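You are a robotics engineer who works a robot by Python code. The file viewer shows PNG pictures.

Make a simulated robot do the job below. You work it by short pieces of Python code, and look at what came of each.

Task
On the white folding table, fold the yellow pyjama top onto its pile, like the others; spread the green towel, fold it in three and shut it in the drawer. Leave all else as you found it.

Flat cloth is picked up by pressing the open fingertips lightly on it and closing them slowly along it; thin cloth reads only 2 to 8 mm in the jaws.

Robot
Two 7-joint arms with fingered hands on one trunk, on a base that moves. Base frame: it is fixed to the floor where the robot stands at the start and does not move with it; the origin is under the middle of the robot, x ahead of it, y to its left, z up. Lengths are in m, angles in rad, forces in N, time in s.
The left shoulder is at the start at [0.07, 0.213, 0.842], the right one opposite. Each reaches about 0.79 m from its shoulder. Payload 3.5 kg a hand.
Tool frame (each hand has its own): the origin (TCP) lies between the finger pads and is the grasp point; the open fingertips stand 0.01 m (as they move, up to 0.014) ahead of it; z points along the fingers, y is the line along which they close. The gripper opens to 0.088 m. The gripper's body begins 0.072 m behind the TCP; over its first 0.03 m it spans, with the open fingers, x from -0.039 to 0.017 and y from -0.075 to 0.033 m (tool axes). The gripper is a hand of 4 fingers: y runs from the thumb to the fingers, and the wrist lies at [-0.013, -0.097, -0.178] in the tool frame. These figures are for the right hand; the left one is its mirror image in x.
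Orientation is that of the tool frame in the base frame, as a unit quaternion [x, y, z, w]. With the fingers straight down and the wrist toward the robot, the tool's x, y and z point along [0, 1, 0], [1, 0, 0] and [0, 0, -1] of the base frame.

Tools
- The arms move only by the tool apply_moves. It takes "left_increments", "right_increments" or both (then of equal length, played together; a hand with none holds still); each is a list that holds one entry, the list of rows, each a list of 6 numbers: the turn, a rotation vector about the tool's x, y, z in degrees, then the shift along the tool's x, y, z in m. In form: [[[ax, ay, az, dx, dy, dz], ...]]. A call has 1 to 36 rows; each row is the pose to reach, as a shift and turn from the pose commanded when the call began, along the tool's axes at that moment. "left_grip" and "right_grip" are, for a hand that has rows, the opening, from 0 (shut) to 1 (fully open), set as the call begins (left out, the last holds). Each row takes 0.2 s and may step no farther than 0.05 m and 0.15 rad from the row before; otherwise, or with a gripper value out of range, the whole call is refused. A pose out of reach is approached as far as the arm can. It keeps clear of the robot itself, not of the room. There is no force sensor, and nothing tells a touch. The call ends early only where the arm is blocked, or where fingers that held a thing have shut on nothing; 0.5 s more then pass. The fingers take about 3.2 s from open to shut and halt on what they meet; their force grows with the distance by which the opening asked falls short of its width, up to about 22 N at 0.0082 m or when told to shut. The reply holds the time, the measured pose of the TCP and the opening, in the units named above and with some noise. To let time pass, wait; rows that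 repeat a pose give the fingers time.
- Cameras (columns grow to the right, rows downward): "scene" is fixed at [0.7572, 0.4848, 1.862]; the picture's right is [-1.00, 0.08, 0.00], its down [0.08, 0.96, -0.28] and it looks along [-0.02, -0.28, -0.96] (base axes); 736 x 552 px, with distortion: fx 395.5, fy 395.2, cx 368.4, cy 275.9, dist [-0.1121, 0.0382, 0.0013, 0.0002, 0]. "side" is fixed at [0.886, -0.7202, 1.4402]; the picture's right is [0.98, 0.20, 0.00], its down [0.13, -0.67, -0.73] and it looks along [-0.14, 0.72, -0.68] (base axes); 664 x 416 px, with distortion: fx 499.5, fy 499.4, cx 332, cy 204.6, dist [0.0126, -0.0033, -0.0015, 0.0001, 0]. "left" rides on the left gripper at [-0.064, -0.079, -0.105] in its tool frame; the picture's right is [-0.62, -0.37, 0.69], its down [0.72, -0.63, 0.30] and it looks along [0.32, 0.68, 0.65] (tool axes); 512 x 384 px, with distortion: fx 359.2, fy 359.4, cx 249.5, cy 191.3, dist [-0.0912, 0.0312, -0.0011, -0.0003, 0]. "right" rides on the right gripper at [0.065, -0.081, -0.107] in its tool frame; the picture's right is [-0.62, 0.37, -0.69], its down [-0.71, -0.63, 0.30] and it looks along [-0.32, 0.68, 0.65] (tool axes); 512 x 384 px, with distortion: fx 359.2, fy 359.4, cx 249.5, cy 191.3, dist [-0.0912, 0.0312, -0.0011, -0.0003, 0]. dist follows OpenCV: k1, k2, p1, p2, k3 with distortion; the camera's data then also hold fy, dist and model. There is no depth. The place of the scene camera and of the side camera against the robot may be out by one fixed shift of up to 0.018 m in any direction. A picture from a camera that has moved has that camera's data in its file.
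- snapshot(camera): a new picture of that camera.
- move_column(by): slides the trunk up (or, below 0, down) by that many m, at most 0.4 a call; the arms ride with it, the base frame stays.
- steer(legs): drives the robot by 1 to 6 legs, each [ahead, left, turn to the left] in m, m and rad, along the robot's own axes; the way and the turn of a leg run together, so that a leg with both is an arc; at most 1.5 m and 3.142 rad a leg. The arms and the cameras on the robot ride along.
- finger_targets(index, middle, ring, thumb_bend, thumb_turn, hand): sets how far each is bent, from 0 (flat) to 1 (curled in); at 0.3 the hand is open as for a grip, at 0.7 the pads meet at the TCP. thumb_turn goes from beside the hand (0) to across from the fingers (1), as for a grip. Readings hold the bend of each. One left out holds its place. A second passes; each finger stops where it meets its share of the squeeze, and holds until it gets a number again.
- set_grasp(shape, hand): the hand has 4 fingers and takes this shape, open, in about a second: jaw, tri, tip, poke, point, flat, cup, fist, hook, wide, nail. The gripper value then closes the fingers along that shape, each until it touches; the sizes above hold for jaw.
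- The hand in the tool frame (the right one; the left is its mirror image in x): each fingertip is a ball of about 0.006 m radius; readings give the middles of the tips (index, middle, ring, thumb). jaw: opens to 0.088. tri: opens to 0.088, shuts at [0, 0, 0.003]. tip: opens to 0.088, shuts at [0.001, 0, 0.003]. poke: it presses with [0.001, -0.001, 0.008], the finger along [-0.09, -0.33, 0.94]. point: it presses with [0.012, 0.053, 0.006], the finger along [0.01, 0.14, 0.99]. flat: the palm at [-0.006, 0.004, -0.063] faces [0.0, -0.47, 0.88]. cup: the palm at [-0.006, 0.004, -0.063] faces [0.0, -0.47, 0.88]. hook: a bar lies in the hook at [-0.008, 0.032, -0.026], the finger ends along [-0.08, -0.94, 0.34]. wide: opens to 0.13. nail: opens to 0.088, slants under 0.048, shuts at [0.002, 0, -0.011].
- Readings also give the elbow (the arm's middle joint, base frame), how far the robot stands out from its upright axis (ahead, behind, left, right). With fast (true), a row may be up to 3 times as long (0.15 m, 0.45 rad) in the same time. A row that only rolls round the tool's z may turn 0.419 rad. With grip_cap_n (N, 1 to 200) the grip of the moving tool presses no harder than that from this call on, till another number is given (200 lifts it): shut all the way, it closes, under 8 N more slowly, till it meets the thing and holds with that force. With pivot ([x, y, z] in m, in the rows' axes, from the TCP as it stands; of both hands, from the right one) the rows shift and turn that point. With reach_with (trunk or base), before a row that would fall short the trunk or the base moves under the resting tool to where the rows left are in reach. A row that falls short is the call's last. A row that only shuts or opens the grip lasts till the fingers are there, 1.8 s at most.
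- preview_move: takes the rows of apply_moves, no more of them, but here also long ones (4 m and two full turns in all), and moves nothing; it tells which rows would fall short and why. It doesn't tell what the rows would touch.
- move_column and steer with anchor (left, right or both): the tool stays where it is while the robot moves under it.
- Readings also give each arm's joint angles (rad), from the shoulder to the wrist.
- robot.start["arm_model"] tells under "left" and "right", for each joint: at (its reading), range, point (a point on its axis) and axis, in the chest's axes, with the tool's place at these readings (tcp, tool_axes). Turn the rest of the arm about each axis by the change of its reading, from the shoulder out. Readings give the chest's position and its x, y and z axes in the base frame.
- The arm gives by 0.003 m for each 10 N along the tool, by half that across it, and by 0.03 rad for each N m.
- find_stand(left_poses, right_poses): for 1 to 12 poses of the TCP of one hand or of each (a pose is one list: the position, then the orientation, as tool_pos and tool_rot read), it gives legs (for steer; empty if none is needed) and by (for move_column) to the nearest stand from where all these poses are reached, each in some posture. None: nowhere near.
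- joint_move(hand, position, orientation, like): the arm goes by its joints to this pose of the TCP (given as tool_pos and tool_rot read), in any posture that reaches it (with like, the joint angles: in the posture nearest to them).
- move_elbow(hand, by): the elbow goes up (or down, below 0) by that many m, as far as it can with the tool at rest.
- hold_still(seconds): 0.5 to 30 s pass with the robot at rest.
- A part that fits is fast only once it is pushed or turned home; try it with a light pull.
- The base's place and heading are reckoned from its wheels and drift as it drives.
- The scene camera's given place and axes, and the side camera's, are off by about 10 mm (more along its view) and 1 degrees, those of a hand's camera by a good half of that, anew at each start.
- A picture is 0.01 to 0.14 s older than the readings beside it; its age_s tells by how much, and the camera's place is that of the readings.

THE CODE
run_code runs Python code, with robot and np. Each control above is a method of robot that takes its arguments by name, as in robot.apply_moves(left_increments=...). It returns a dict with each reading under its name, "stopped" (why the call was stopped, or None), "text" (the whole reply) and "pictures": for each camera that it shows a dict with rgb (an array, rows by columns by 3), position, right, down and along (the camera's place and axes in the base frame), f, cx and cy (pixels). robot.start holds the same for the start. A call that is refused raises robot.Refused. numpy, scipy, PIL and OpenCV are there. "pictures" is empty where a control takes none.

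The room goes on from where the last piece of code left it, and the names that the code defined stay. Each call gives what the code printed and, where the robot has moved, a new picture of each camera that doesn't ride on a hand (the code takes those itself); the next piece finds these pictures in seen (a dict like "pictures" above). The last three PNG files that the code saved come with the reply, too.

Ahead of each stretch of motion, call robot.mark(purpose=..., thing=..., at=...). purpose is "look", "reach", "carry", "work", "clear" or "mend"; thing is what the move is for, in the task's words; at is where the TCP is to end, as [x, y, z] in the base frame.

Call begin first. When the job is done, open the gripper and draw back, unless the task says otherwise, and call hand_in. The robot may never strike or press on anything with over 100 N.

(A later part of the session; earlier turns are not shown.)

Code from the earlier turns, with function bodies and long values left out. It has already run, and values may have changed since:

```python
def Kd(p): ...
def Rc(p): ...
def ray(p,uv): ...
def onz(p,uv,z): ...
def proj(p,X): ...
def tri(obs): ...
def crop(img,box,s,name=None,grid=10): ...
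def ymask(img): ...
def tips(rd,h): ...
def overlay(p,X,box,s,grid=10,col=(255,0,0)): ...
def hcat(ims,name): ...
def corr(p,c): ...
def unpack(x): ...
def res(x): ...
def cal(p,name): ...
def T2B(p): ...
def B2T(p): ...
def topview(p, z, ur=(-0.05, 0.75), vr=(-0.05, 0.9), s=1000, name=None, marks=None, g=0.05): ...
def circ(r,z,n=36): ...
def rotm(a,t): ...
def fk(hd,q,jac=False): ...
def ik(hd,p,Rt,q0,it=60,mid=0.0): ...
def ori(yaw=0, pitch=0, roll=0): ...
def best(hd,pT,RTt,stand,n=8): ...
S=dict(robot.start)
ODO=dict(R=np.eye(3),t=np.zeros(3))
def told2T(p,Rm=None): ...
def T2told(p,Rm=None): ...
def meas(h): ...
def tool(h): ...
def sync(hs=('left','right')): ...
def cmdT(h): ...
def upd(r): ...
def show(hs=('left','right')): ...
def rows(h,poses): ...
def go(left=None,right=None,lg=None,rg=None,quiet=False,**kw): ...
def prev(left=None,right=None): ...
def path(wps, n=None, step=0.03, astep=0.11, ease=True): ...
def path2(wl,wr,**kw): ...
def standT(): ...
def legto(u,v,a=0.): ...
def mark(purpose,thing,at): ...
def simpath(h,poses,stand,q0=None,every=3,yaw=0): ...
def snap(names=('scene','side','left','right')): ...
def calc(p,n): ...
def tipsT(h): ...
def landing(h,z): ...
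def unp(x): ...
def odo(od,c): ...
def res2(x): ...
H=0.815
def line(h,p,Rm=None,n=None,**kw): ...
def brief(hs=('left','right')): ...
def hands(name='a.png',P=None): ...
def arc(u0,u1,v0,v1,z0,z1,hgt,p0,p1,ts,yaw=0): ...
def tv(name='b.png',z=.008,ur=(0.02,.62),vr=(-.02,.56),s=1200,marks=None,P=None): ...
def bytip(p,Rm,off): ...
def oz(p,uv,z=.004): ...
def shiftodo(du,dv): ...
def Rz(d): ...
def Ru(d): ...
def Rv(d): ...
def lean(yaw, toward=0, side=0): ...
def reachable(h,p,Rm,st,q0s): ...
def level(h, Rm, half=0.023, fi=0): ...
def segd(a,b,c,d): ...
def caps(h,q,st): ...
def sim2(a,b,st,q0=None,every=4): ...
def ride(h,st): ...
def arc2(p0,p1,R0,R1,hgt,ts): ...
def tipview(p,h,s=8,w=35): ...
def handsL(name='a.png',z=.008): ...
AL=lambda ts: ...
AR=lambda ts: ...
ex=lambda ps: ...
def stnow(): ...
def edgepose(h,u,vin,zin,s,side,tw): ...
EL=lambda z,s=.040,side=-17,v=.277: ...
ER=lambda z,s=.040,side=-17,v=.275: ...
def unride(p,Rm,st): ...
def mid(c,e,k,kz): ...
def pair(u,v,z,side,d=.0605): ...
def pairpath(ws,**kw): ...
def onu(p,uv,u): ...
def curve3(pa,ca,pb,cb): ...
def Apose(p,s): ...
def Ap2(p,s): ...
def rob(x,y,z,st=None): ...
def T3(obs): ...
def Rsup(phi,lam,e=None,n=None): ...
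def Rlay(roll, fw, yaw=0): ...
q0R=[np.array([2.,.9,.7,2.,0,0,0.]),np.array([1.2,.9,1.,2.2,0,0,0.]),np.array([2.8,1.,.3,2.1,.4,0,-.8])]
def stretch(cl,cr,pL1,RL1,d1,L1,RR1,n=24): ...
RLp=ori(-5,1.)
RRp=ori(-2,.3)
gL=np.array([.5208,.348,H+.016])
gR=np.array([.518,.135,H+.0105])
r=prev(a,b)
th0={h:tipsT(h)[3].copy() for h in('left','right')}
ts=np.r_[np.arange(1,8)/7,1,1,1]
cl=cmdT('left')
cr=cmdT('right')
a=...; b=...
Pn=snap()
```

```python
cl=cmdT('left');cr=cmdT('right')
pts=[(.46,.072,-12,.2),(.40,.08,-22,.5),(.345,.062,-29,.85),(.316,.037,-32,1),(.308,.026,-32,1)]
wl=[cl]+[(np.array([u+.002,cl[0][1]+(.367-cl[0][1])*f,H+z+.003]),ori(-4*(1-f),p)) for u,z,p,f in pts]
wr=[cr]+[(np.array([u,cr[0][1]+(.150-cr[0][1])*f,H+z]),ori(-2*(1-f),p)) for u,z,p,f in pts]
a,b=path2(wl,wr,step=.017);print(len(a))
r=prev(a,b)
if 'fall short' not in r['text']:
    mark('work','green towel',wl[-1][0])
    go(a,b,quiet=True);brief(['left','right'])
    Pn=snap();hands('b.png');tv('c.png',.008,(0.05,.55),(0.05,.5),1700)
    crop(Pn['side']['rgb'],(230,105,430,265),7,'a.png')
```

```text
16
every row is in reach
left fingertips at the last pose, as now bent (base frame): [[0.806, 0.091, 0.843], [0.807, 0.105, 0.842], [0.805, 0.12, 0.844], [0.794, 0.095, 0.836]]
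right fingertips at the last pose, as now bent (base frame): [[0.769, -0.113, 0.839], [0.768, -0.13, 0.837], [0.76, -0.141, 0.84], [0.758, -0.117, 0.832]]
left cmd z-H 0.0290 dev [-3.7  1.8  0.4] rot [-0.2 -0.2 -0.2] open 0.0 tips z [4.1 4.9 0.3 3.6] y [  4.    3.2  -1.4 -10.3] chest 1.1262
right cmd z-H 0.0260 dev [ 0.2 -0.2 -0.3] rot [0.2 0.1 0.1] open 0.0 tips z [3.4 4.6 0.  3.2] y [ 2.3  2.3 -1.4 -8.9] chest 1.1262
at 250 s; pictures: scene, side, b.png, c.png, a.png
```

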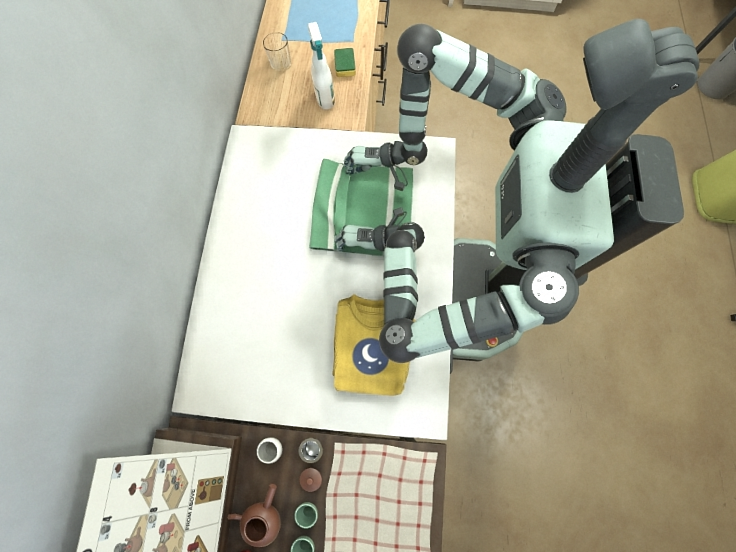

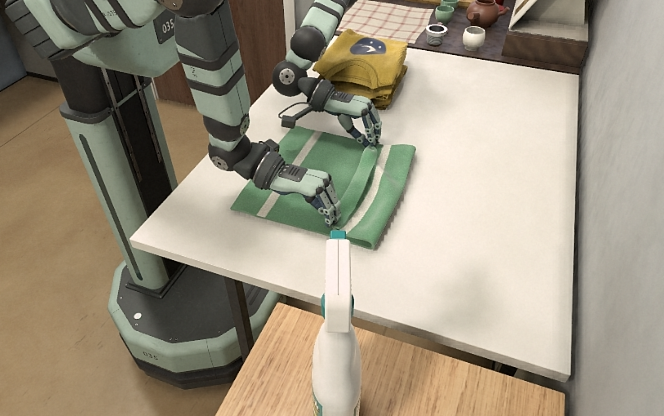

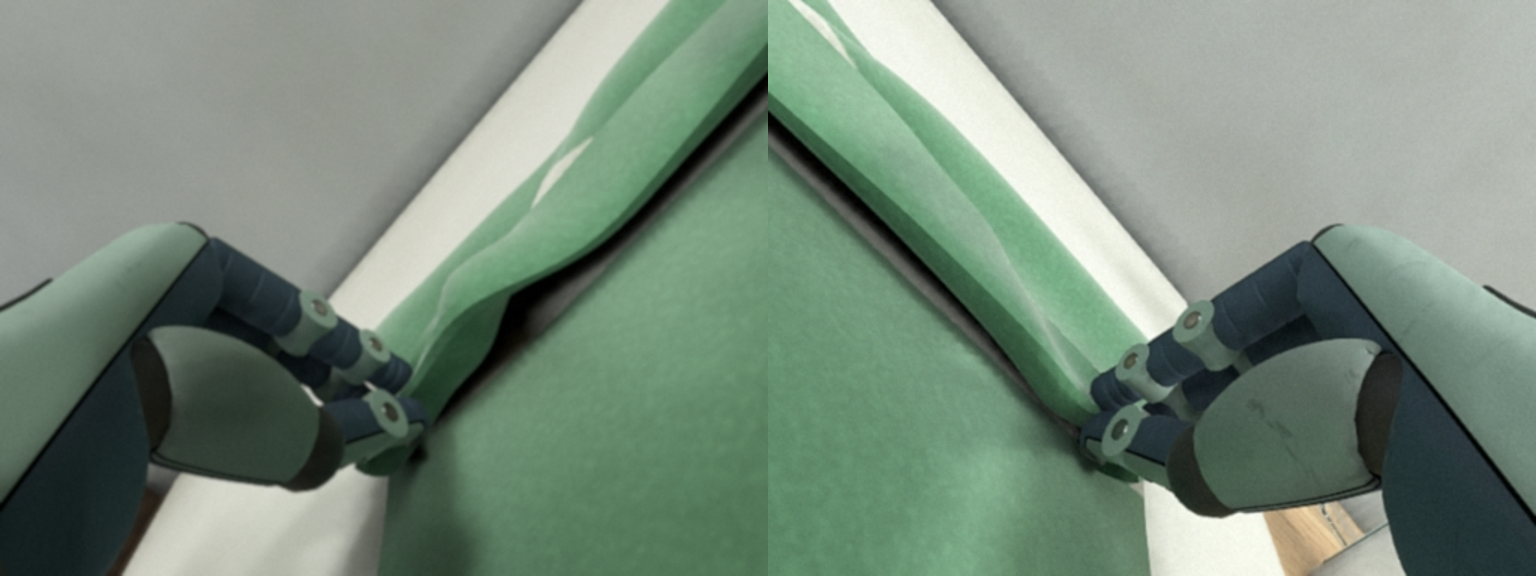

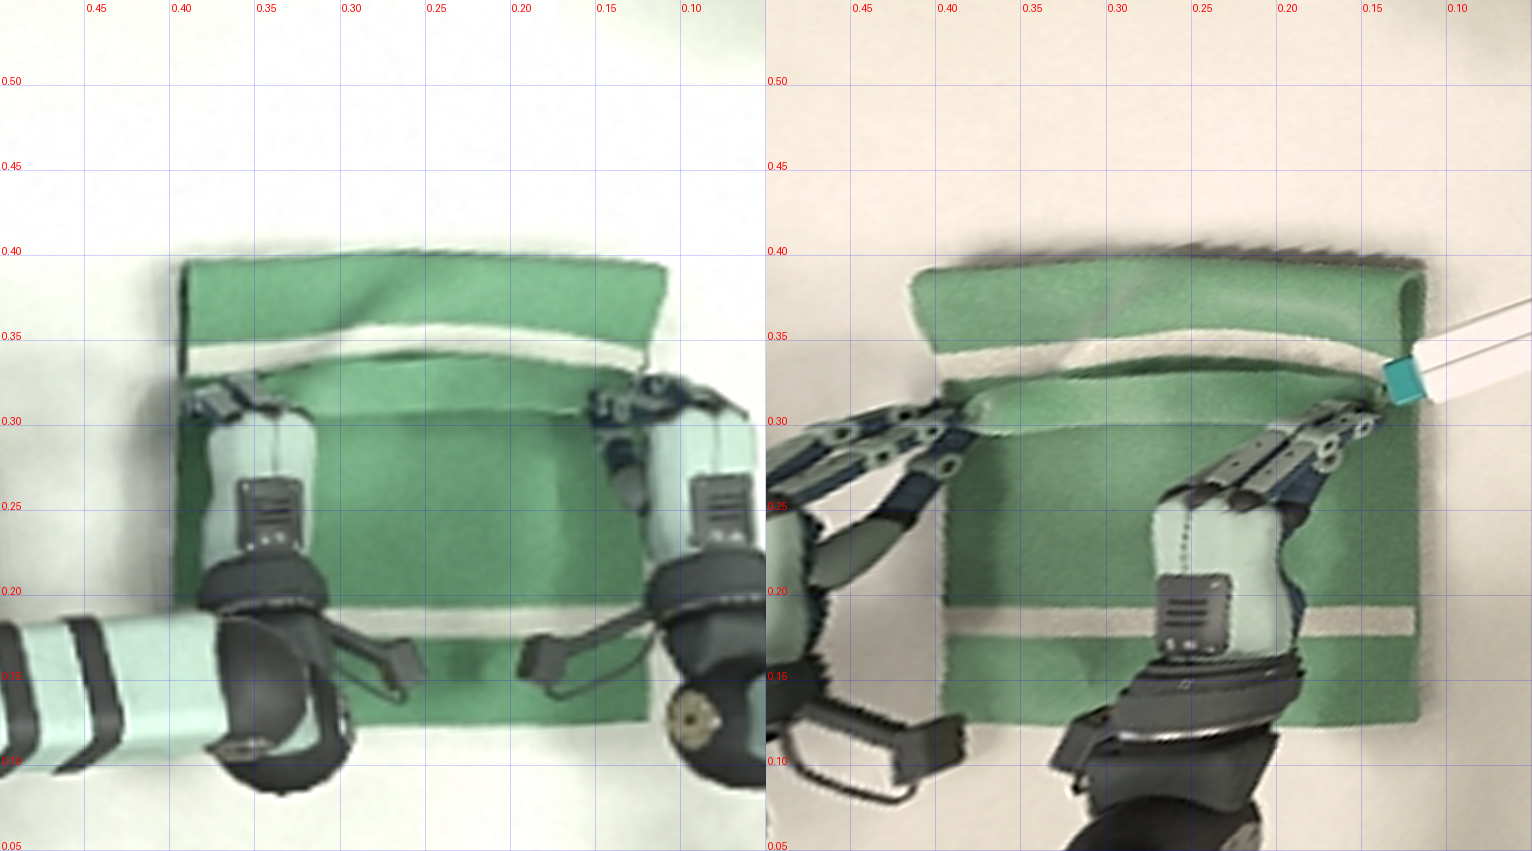

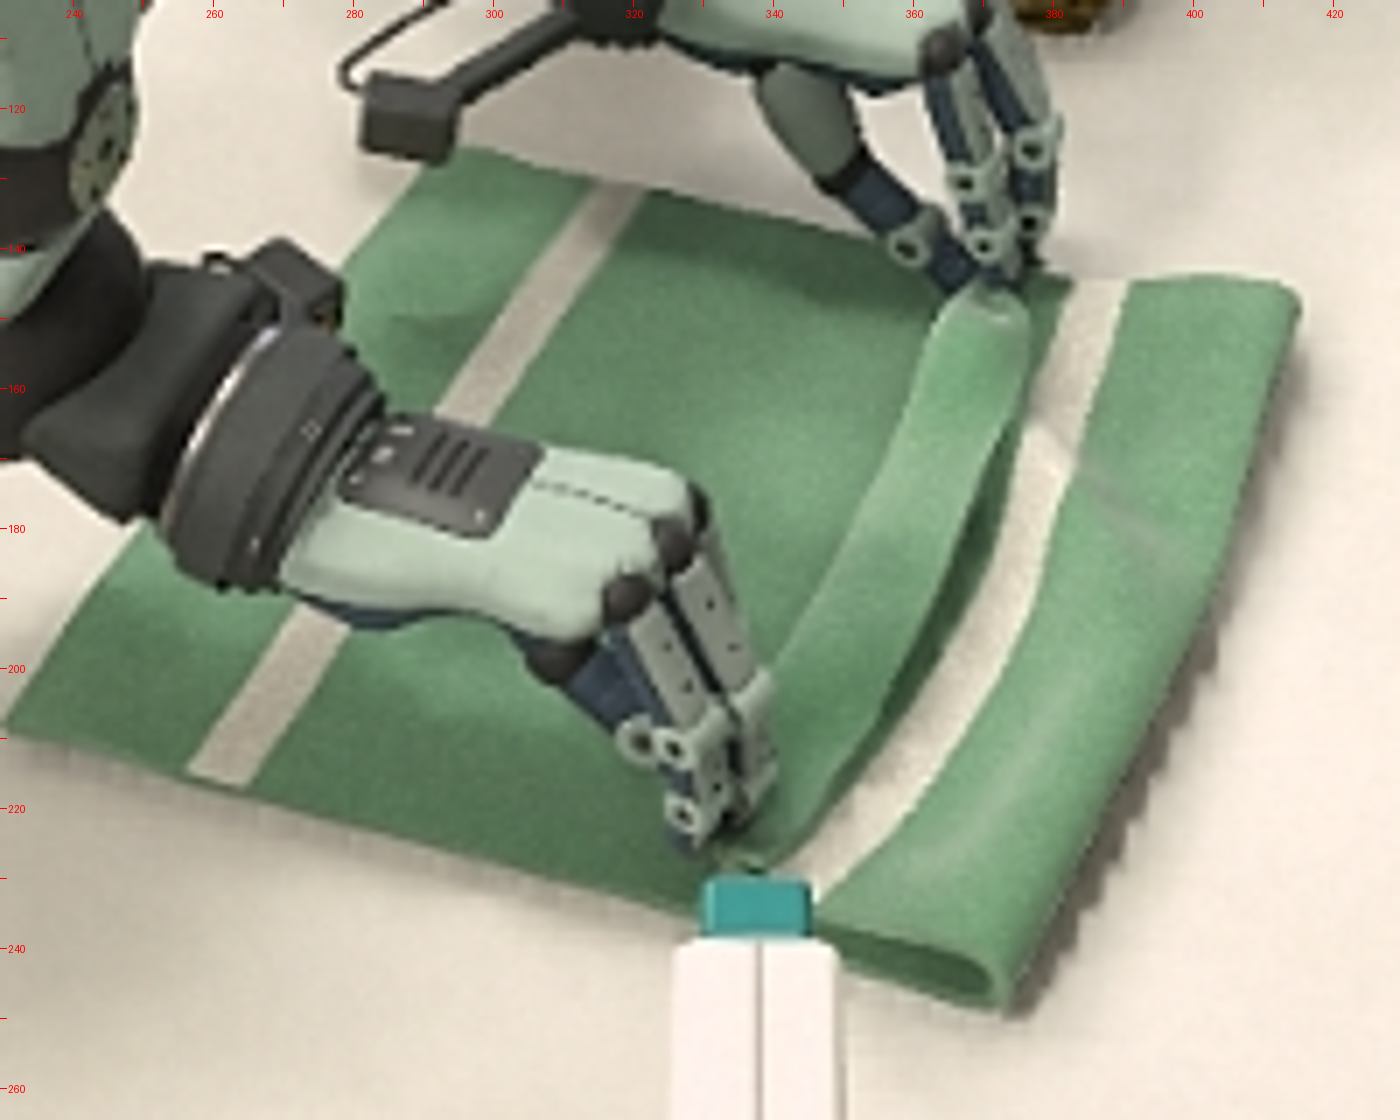

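```python
cl=cmdT('left');cr=cmdT('right')
mark('clear','green towel',(.27,.37,H+.085))
def rel(c):
    return [(c[0]+np.array([-.006,0,.012])*t,c[1]) for t in np.arange(1,7)/6]+path([(c[0]+[-.006,0,.012],c[1]),(c[0]+[-.014,0,.035],c[1]),(c[0]+[-.04,0,.06],ori(0,-22))],n=5,ease=False)
a=rel(cl);b=rel(cr)
r=prev(a,b)
if 'fall short' not in r['text']:
    go(a,b,lg=.48,rg=.48,quiet=True);brief(['left','right'])
    Pn=snap();hands('b.png');tv('c.png',.008,(0.05,.55),(0.05,.5),1700)
    crop(Pn['side']['rgb'],(230,105,430,265),7,'a.png')
```

```text
every row is in reach
left fingertips at the last pose, as now bent (base frame): [[0.766, 0.098, 0.902], [0.768, 0.112, 0.901], [0.765, 0.127, 0.904], [0.754, 0.103, 0.898]]
right fingertips at the last pose, as now bent (base frame): [[0.73, -0.106, 0.899], [0.728, -0.123, 0.897], [0.721, -0.134, 0.9], [0.719, -0.109, 0.894]]
left cmd z-H 0.0890 dev [-3.8  1.1  0.6] rot [-0.1 -0.  -0.3] open 0.042 tips z [ 3.6  3.9 -0.2  2.9] y [ 27.4  26.9  27.7 -27.3] chest 1.1258
right cmd z-H 0.0860 dev [-0.2  0.4 -0.6] rot [ 0.1 -0.1  0.1] open 0.0426 tips z [2.8 2.5 0.2 2.7] y [ 26.6  26.7  26.6 -28. ] chest 1.1258
at 254 s; pictures: scene, side, b.png, c.png, a.png
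```

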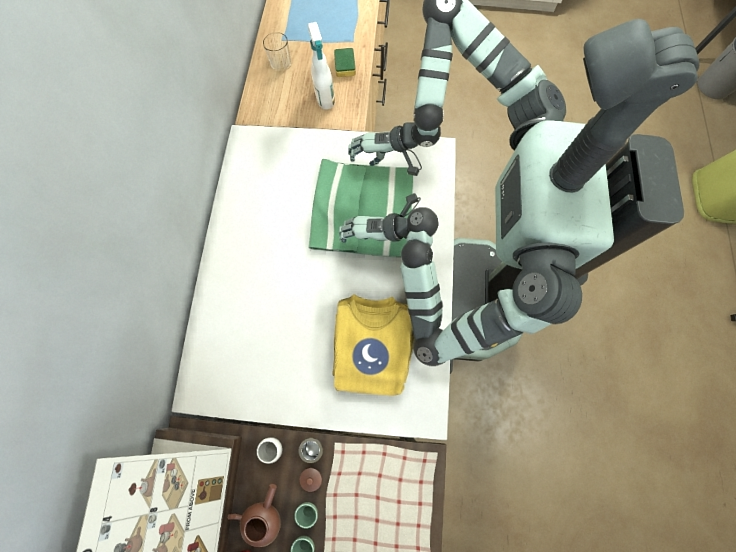

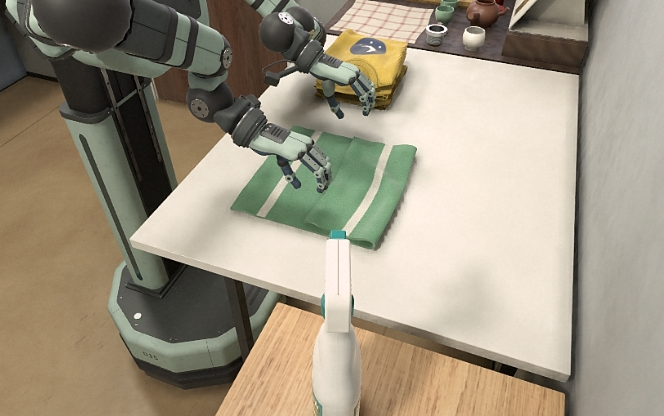

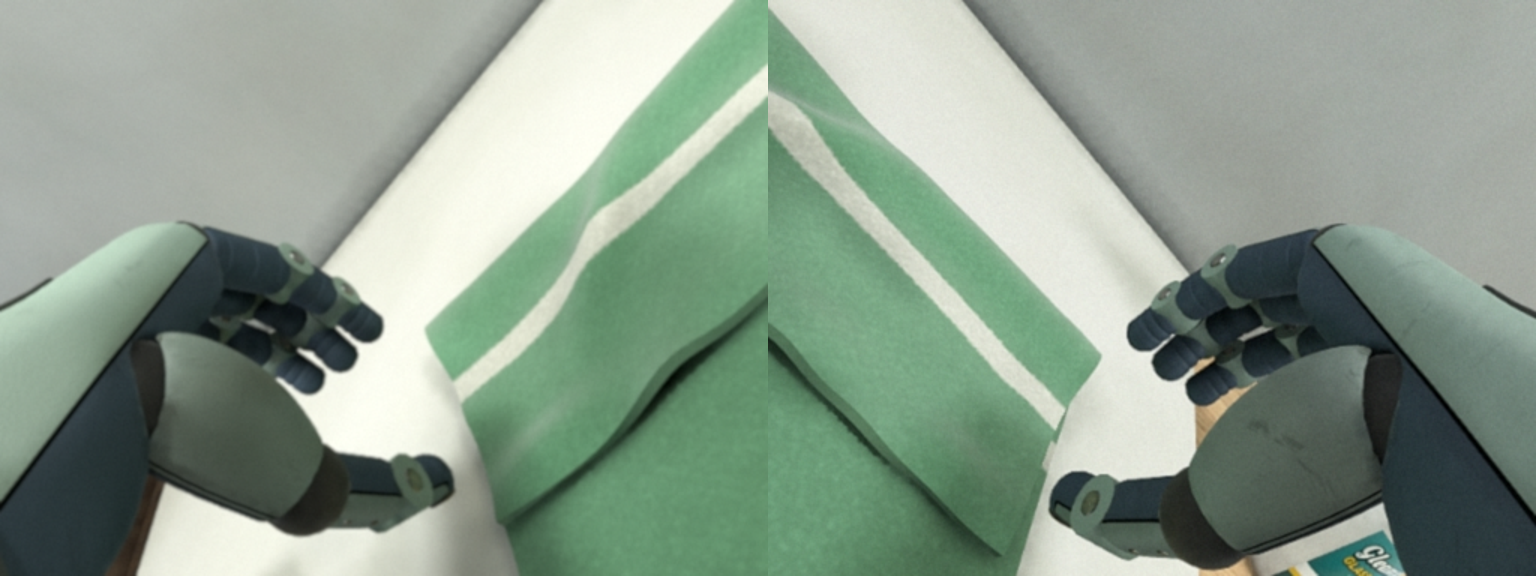

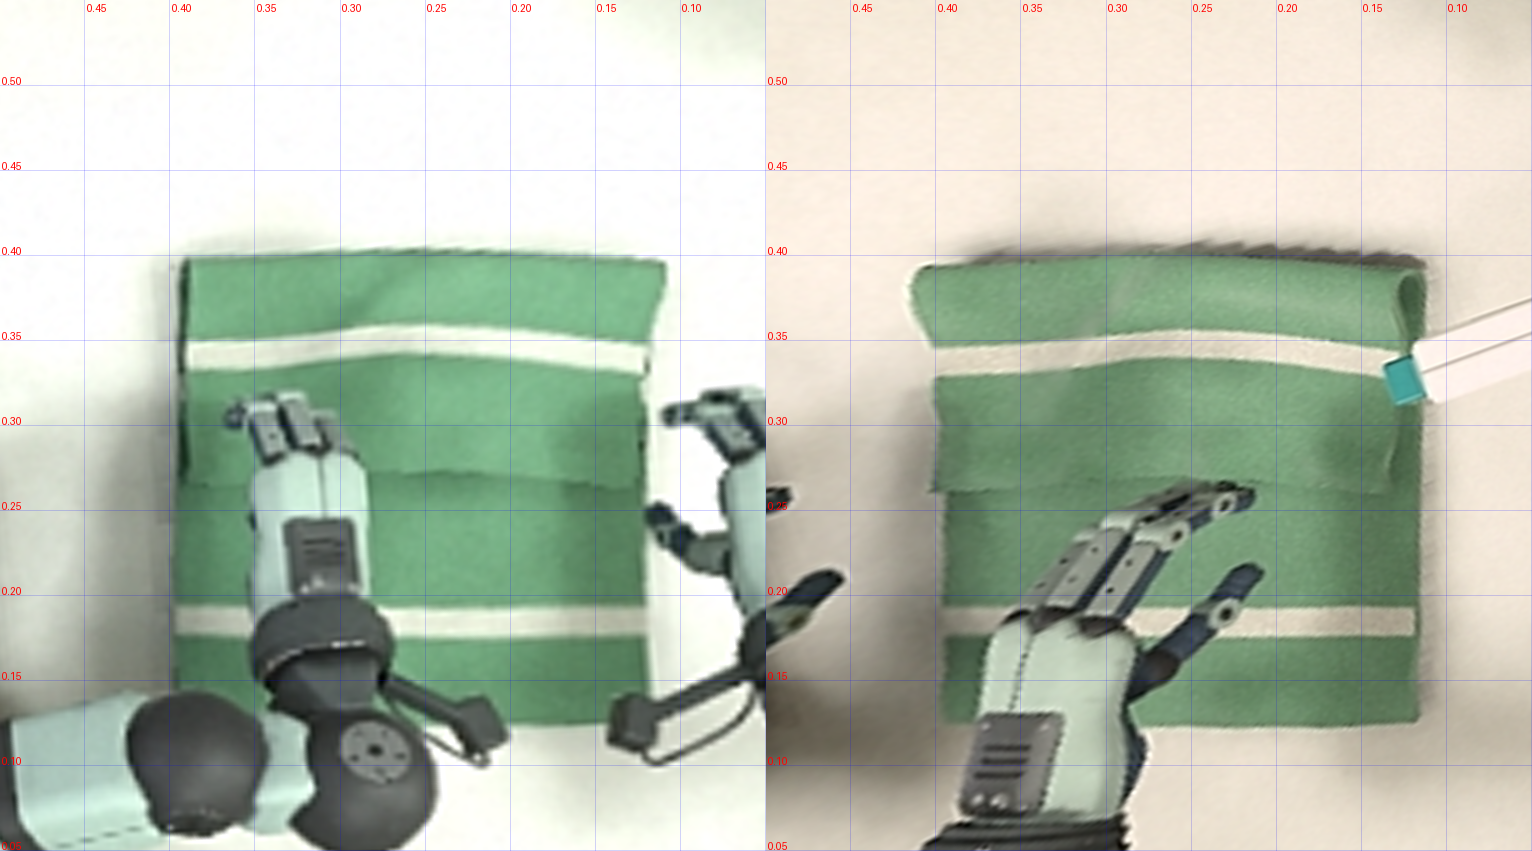

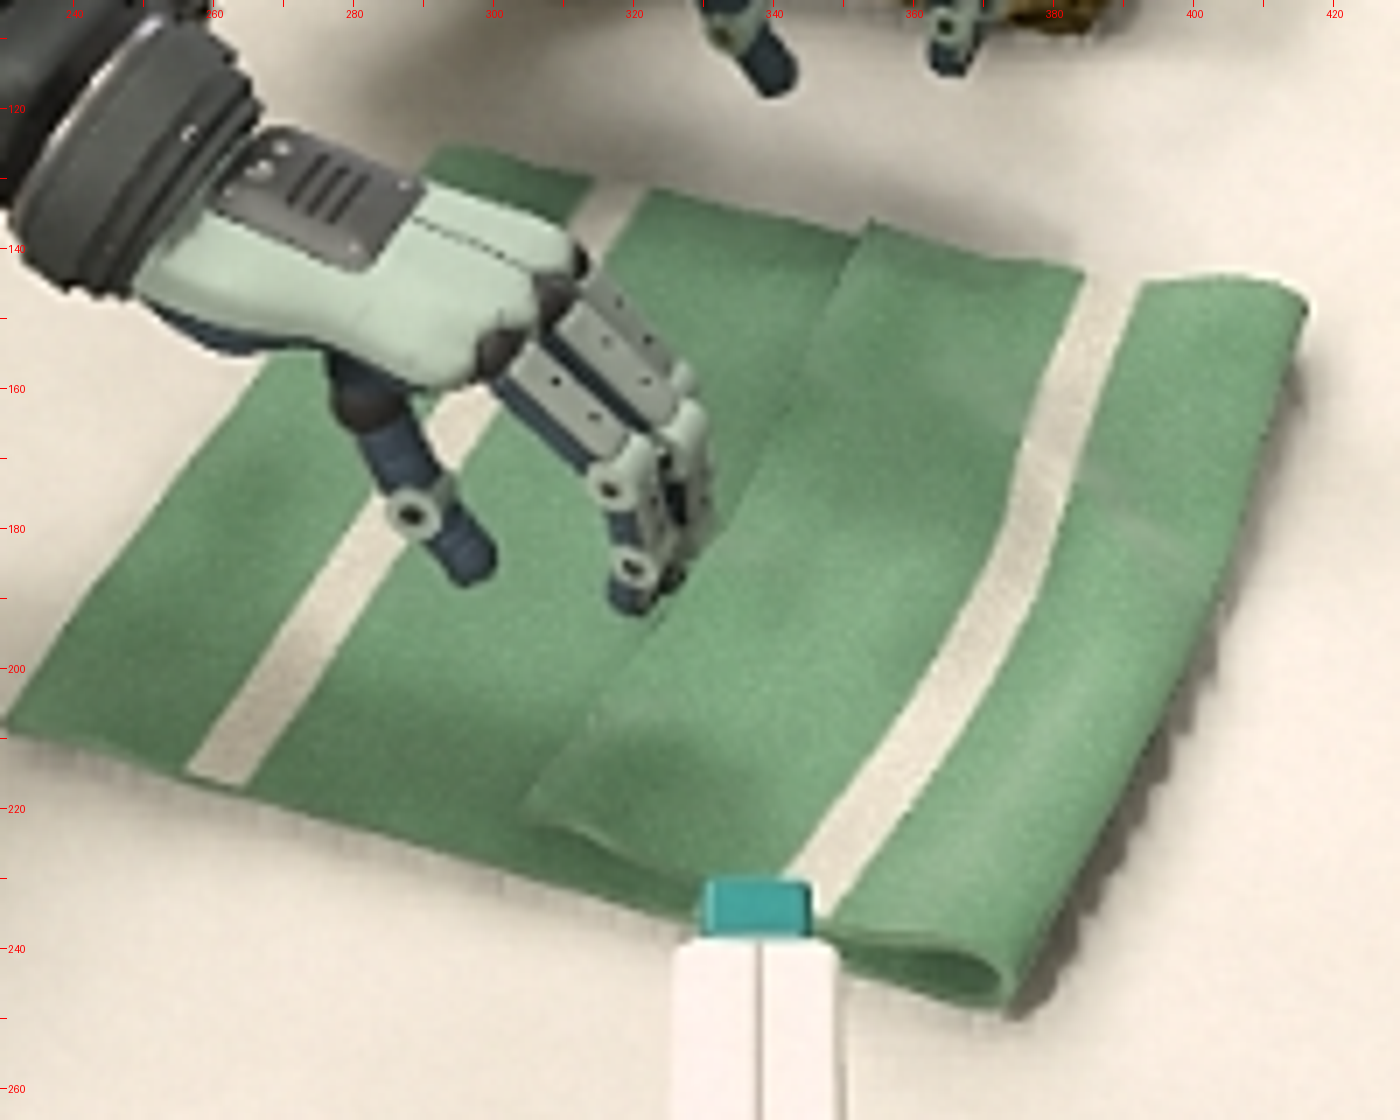

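```python
qn={h:np.array(S[h+'_joint angles']) for h in('left','right')};print(qn,S['chest position'])
for su,sv,cz in[(-.30,.30,1.126),(-.32,.28,1.126),(-.32,.26,1.126),(-.28,.28,1.16),(-.26,.28,1.2),(-.30,.27,1.16)]:
    s=(su,sv,cz,0)
    print(s,[[round(float(reachable(h,(u,v,H+z),ori(0,pt),s,q0R+[qn[h]])[0]),2) for u,z,pt in[(.143,.012,-4),(.25,.085,10),(.352,.035,15),(.352,.035,25),(.352,.035,32)]] for h,v in(('left',.37),('right',.148))])
```

```text
{'left': array([ 0.649,  0.396,  2.208,  2.271,  0.504,  1.749, -1.656]), 'right': array([2.093, 0.62 , 0.761, 2.445, 1.052, 1.1  , 0.127])} [0.3038, 0.1474, 1.1258]
(-0.3, 0.3, 1.126, 0) [[0.37, 0.55, 0.28, 0.17, -0.24], [0.26, 0.72, 0.52, 0.33, -0.11]]
(-0.32, 0.28, 1.126, 0) [[0.41, 0.58, 0.25, -0.15, -0.4], [0.35, 0.65, 0.37, -0.08, -0.34]]
(-0.32, 0.26, 1.126, 0) [[0.38, 0.59, 0.31, -0.12, -0.35], [0.38, 0.6, 0.31, -0.11, -0.35]]
(-0.28, 0.28, 1.16, 0) [[0.34, 0.58, 0.41, 0.24, -0.05], [0.28, 0.69, 0.54, 0.34, 0.28]]
(-0.26, 0.28, 1.2, 0) [[0.37, 0.59, 0.45, 0.29, 0.2], [0.31, 0.68, 0.58, 0.41, 0.29]]
(-0.3, 0.27, 1.16, 0) [[0.39, 0.59, 0.36, 0.22, -0.24], [0.36, 0.64, 0.43, 0.26, -0.2]]
at 254 s; pictures: none, as the robot has not moved
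```

```python
print(B2T(ODO['R']@np.array(S['left_elbow'])+ODO['t'])-[0,0,H])
mark('reach','green towel, near corners',(.143,.368,H+.04))
r=upd(robot.steer(legs=[legto(-.295,.305,0.)]));sync();print(r['stopped'],standT())
cl=cmdT('left');cr=cmdT('right');print(cl[0]-[0,0,H],cr[0]-[0,0,H])
RLp=ori(0,-4);RRp=ori(0,-4)
a,b=path2([cl,(np.array([.143,.368,H+.042]),RLp)],[cr,(np.array([.143,.148,H+.038]),RRp)],step=.016,astep=.07)
r=prev(a,b)
if 'fall short' not in r['text']:
    go(a,b,quiet=True);brief(['left','right']);print(B2T(ODO['R']@np.array(S['left_elbow'])+ODO['t'])-[0,0,H],S['left_joint angles'])
    Pn=snap();hands('b.png');tv('c.png',.005,(0.05,.45),(0.05,.5),1700)
    SDn=cal(Pn['side'],'side');SCn=cal(Pn['scene'],'scene')
    hcat([tipview(SDn,'left',8,40),tipview(SDn,'right',8,40)],'a.png')
```

```text
[0.0577 0.6385 0.0971]
None (np.float64(-0.29688198231054824), np.float64(0.3079866225270203), np.float64(0.0029603356447849977))
[0.1667 0.3385 0.0891] [0.1684 0.1205 0.0852]
every row is in reach
left fingertips at the last pose, as now bent (base frame): [[0.666, 0.115, 0.856], [0.669, 0.129, 0.856], [0.672, 0.143, 0.859], [0.613, 0.129, 0.852]]
right fingertips at the last pose, as now bent (base frame): [[0.63, -0.092, 0.852], [0.628, -0.106, 0.852], [0.625, -0.12, 0.855], [0.575, -0.088, 0.848]]
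left cmd z-H 0.0420 dev [-0.1  0.4  0.4] rot [ 0.1  0.2 -0.2] open 0.042 tips z [ 3.6  3.9 -0.2  2.9] y [ 27.4  26.9  27.7 -27.3] chest 1.1254
right cmd z-H 0.0380 dev [0.2 0.  0.7] rot [-0.2 -0.2 -0. ] open 0.0426 tips z [2.8 2.5 0.2 2.7] y [ 26.6  26.7  26.6 -28. ] chest 1.1254
[-0.1013  0.5889  0.0509] [0.372, 0.309, 2.414, 2.248, 0.028, 1.789, -2.339]
at 258 s; pictures: scene, side, b.png, c.png, a.png
```

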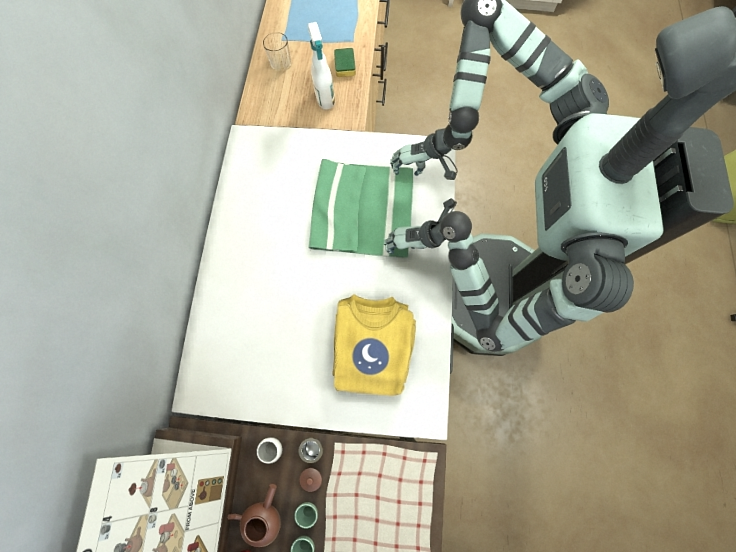

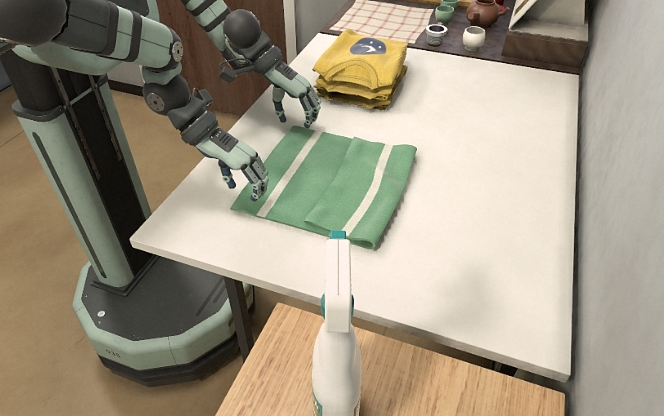

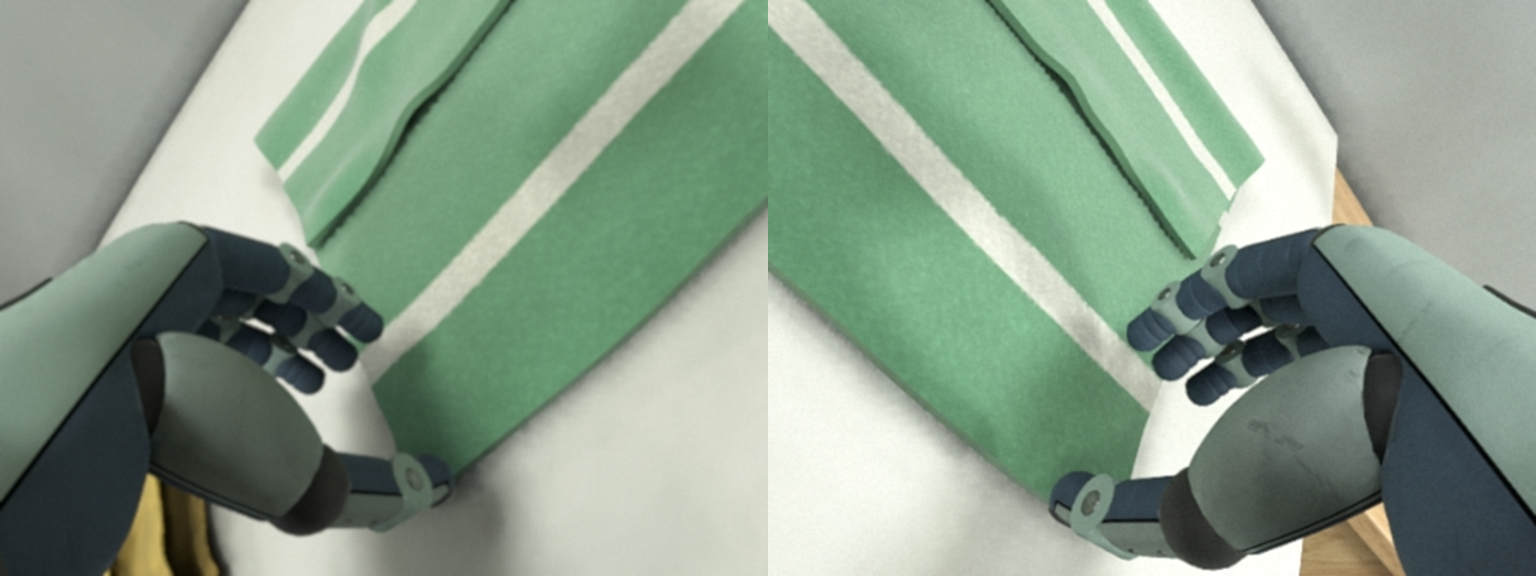

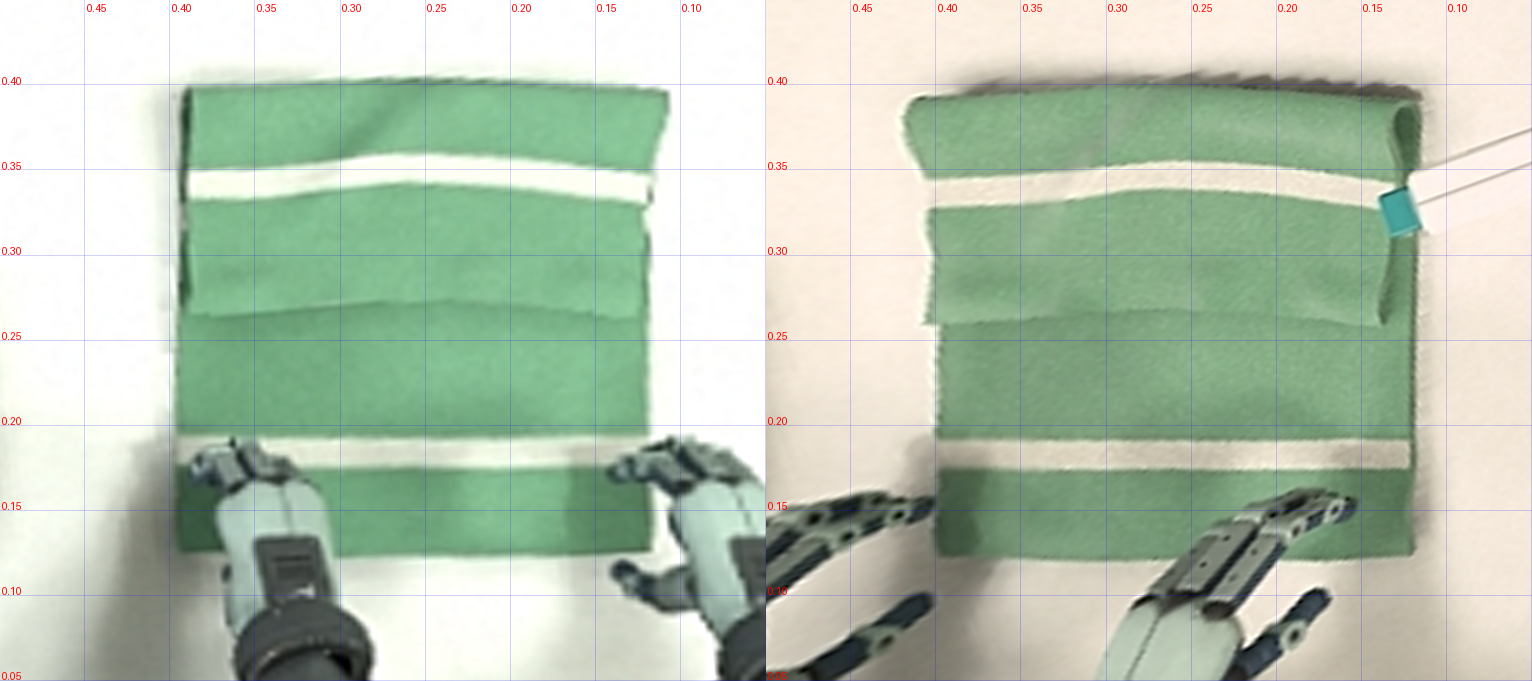

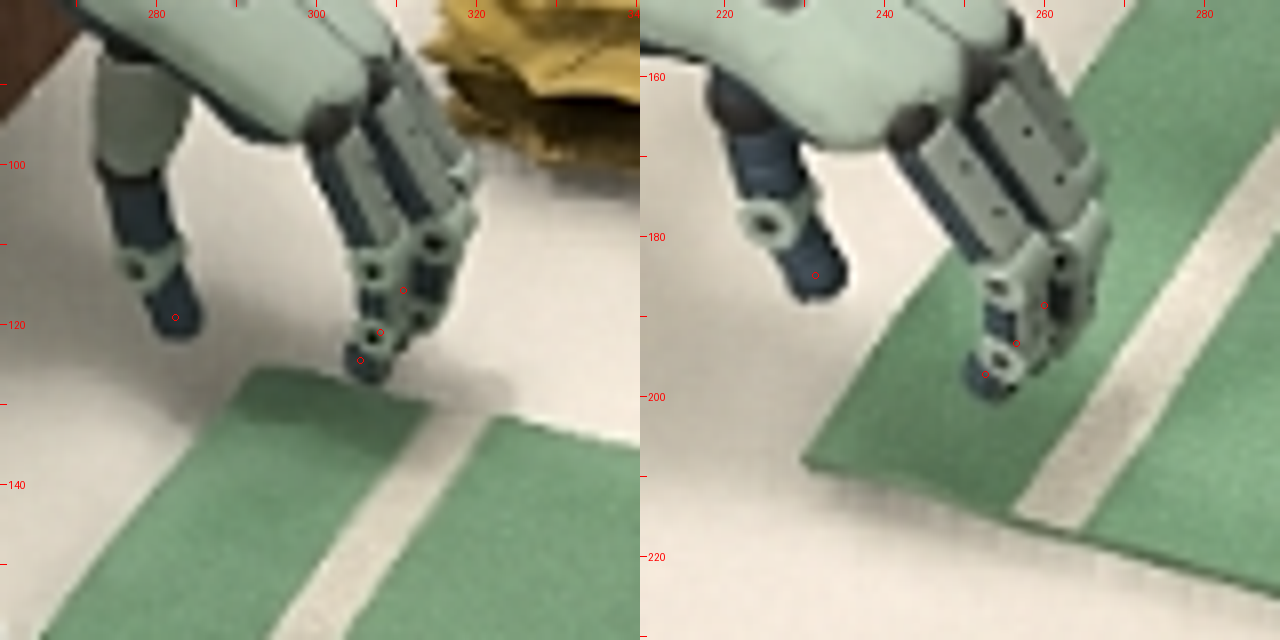

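```python
def elbow(h): return (B2T(ODO['R']@np.array(S[h+'_elbow'])+ODO['t'])-[0,0,H]).round(3)
rB=calc(Pn['right'],'right');lB=calc(Pn['left'],'left')
print('L edge top',oz(lB,[(470/1.5,458/1.5),(520/1.5,416/1.5),(650/1.5,301/1.5)],.006),'long',oz(lB,[(373/1.5,386/1.5),(396/1.5,445/1.5)],.006))
print('R edge top',oz(rB,[((1040-768)/1.5,488/1.5),((1000-768)/1.5,456/1.5),((900-768)/1.5,372/1.5)],.005),'long',oz(rB,[((1149-768)/1.5,412/1.5),((1133-768)/1.5,470/1.5)],.005))
hcat([crop(Pn['left']['rgb'],(230,220,390,350),5),crop(Pn['right']['rgb'],(100,230,260,360),5)],'a.png')
r=upd(robot.move_elbow(hand='left',by=.22));print(r['text'][:200]);sync(['left']);print(elbow('left'),elbow('right'),S['left_joint angles'],cmdT('left')[0]-[0,0,H])
```

```text
L edge top [[0.1284 0.3697 0.821 ]
 [0.1275 0.3476 0.821 ]
 [0.1263 0.2969 0.821 ]] long [[0.1806 0.3927 0.821 ]
 [0.1522 0.3939 0.821 ]]
R edge top [[0.1259 0.1439 0.82  ]
 [0.1253 0.1605 0.82  ]
 [0.1244 0.1979 0.82  ]] long [[0.1787 0.1166 0.82  ]
 [0.154  0.1137 0.82  ]]
t: 259.4
left_tool_pos: [0.6414, 0.1244, 0.8569]
left_tool_rot: [0.764, 0.644, 0.02, 0.029]
left_opening: 0.042
left_shape: jaw
left_bend: [0.51, 0.51, 0.51, 0.52, 1.0]
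left_fingertips: [[-0.005, 0.02
[0.029 0.623 0.203] [ 0.021 -0.039  0.412] [1.201, 0.463, 1.283, 2.189, -1.459, 1.911, -2.745] [0.1442 0.3676 0.0419]
at 259 s; pictures: scene, side, a.png
```

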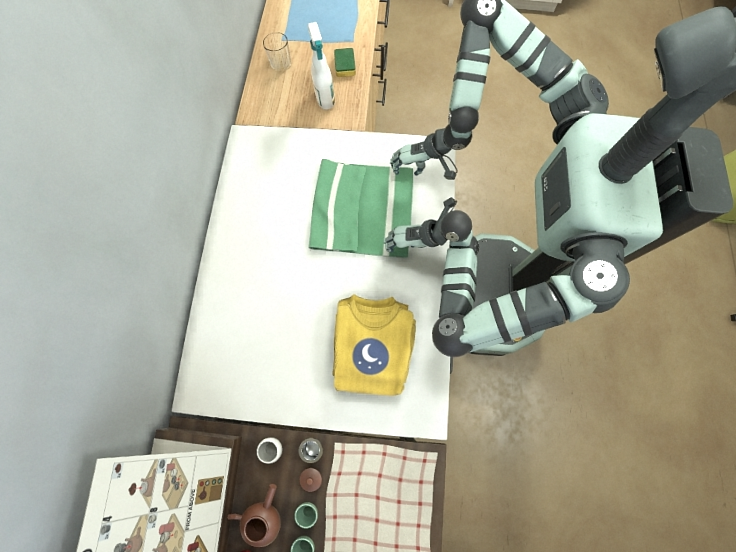

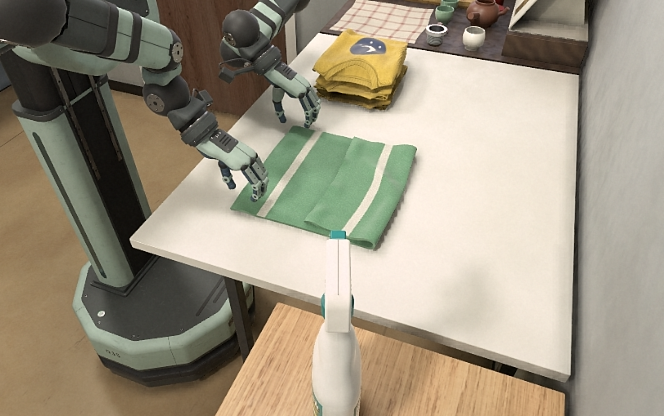

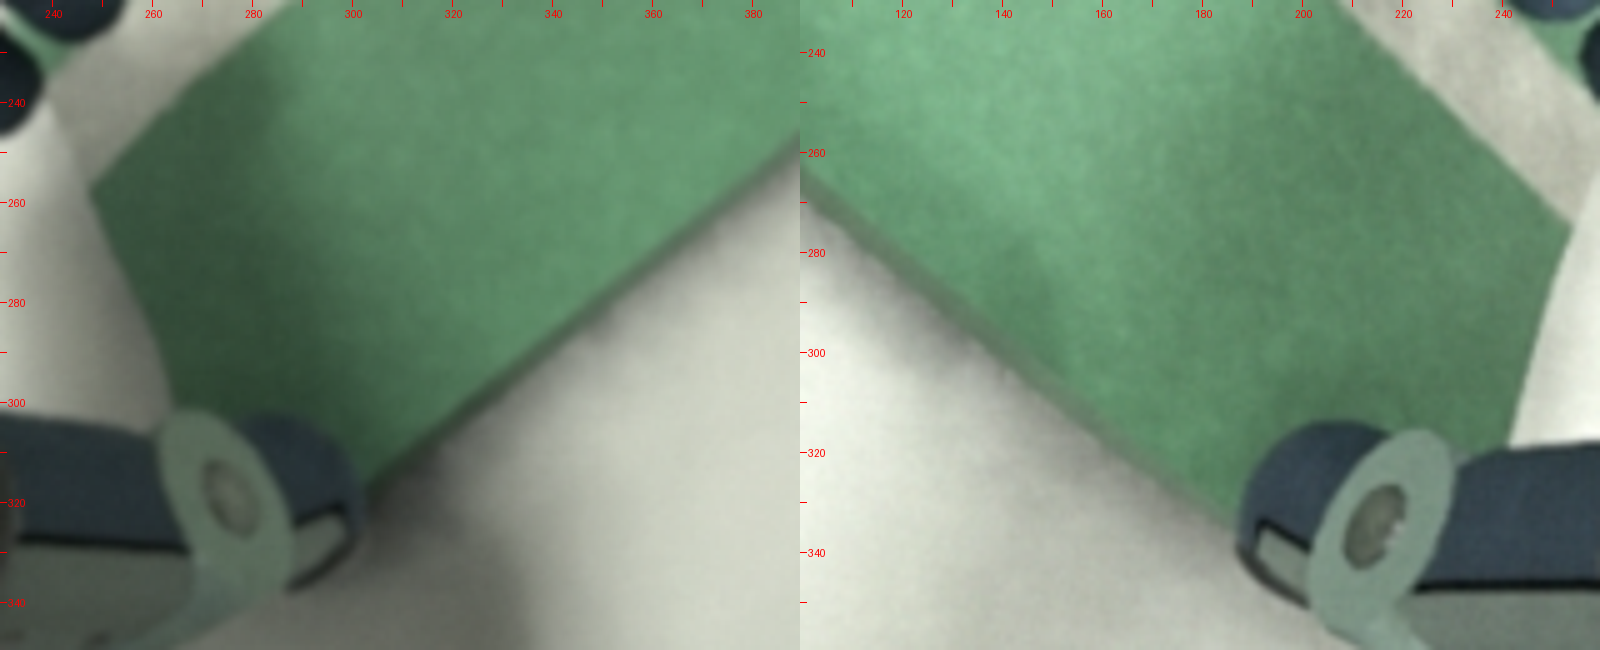

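```python
st=stnow();print(st)
def elbpath(h,ps,st,q,mid,every=3):
    Rr=Rz(st[3])
    for i,(p,Rm) in enumerate(ps):
        q,e,er,P=ik(h,Rr.T@(np.array(p)-np.array(st[:3])),Rr.T@Rm,q,it=12,mid=mid)
        if i%every==0 or i==len(ps)-1:print(i,(np.array(p)-[0,0,H]).round(3),'elbow',(Rr@P[3]+np.array(st[:3])-[0,0,H]).round(3),q.round(2),round(e+.2*er,4))
    return q
cl=cmdT('left')
gL=np.array([.146,.366,H+.0125])
wl=[cl,(gL,ori(0,-4)),(gL+[.016,0,0],ori(0,-4)),(np.array([.175,.366,H+.05]),ori(0,0)),(np.array([.25,.366,H+.085]),ori(0,10)),(np.array([.32,.366,H+.065]),ori(0,20)),(np.array([.352,.366,H+.035]),ori(0,24))]
a=path(wl,step=.014);print(len(a))
for mid in(0,.03):elbpath('left',a,st,np.array(S['left_joint angles']),mid)
r=prev(a)
```

```text
(np.float64(-0.29688198231054824), np.float64(0.3079866225270203), 1.1254, np.float64(0.1696147383883196))
26
0 [0.144 0.367 0.036] elbow [0.019 0.623 0.186] [ 1.13  0.44  1.35  2.14 -1.44  1.89 -2.79] 0.0002
3 [0.146 0.366 0.013] elbow [0.008 0.62  0.163] [ 1.03  0.43  1.39  2.09 -1.44  1.81 -2.83] 0.0
6 [0.169 0.366 0.029] elbow [-0.012  0.61   0.13 ] [ 0.86  0.4   1.73  2.02 -1.26  1.83 -2.97] 0.0001
9 [0.187 0.366 0.062] elbow [-0.024  0.583  0.106] [ 0.73  0.29  2.12  1.98 -0.89  1.91 -2.97] 0.0002
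12 [0.224 0.366 0.08 ] elbow [-0.026  0.529  0.096] [ 0.68  0.09  2.47  1.8  -0.51  1.91 -2.97] 0.0
15 [0.262 0.366 0.084] elbow [-0.006  0.502  0.117] [ 0.77 -0.01  2.54  1.58 -0.44  1.9  -2.97] 0.0179
18 [0.3   0.366 0.074] elbow [0.009 0.482 0.139] [ 0.87 -0.08  2.54  1.34 -0.44  1.85 -2.97] 0.0456
21 [0.332 0.366 0.057] elbow [0.017 0.467 0.155] [ 0.92 -0.13  2.54  1.13 -0.44  1.77 -2.97] 0.0728
24 [0.35  0.366 0.038] elbow [0.018 0.46  0.159] [ 0.94 -0.15  2.54  1.03 -0.44  1.72 -2.97] 0.0893
25 [0.352 0.366 0.035] elbow [0.018 0.459 0.16 ] [ 0.94 -0.16  2.54  1.02 -0.44  1.71 -2.97] 0.0918
0 [0.144 0.367 0.036] elbow [0.006 0.629 0.167] [ 1.03  0.47  1.47  2.15 -1.29  1.86 -2.76] 0.0001
3 [0.146 0.366 0.013] elbow [-0.033  0.632  0.118] [ 0.78  0.48  1.72  2.13 -0.97  1.73 -2.67] 0.0001
6 [0.169 0.366 0.029] elbow [-0.05   0.607  0.091] [ 0.64  0.38  2.04  2.06 -0.77  1.76 -2.77] 0.0001
9 [0.187 0.366 0.062] elbow [-0.039  0.574  0.089] [ 0.65  0.25  2.25  1.99 -0.67  1.88 -2.88] 0.0001
12 [0.224 0.366 0.08 ] elbow [-0.026  0.528  0.095] [ 0.68  0.08  2.48  1.8  -0.49  1.91 -2.96] 0.0001
15 [0.262 0.366 0.084] elbow [-0.006  0.502  0.117] [ 0.77 -0.01  2.54  1.58 -0.44  1.9  -2.97] 0.0179
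18 [0.3   0.366 0.074] elbow [0.009 0.482 0.139] [ 0.87 -0.08  2.54  1.34 -0.44  1.85 -2.97] 0.0456
21 [0.332 0.366 0.057] elbow [0.017 0.467 0.155] [ 0.92 -0.13  2.54  1.13 -0.44  1.77 -2.97] 0.0728
24 [0.35  0.366 0.038] elbow [0.018 0.46  0.159] [ 0.94 -0.15  2.54  1.03 -0.44  1.72 -2.97] 0.0893
25 [0.352 0.366 0.035] elbow [0.018 0.459 0.16 ] [ 0.94 -0.16  2.54  1.02 -0.44  1.71 -2.97] 0.0918
left hand would fall short: row 16, 17, 18, 19, 20, 21, 22, 23, 24, 25, 26 (row 16: joint 3, 7 at its end (1 is at the shoulder); short by 0.013 m and 0.035 rad; another posture of the arm reaches the last pose; with reach_with the robot looks for a place from which the rows are in reach)
left fingertips at the last pose, as now bent (base frame): [[0.867, 0.079, 0.836], [0.87, 0.093, 0.836], [0.874, 0.106, 0.839], [0.818, 0.092, 0.859]]
at 259 s; pictures: scene, side
```

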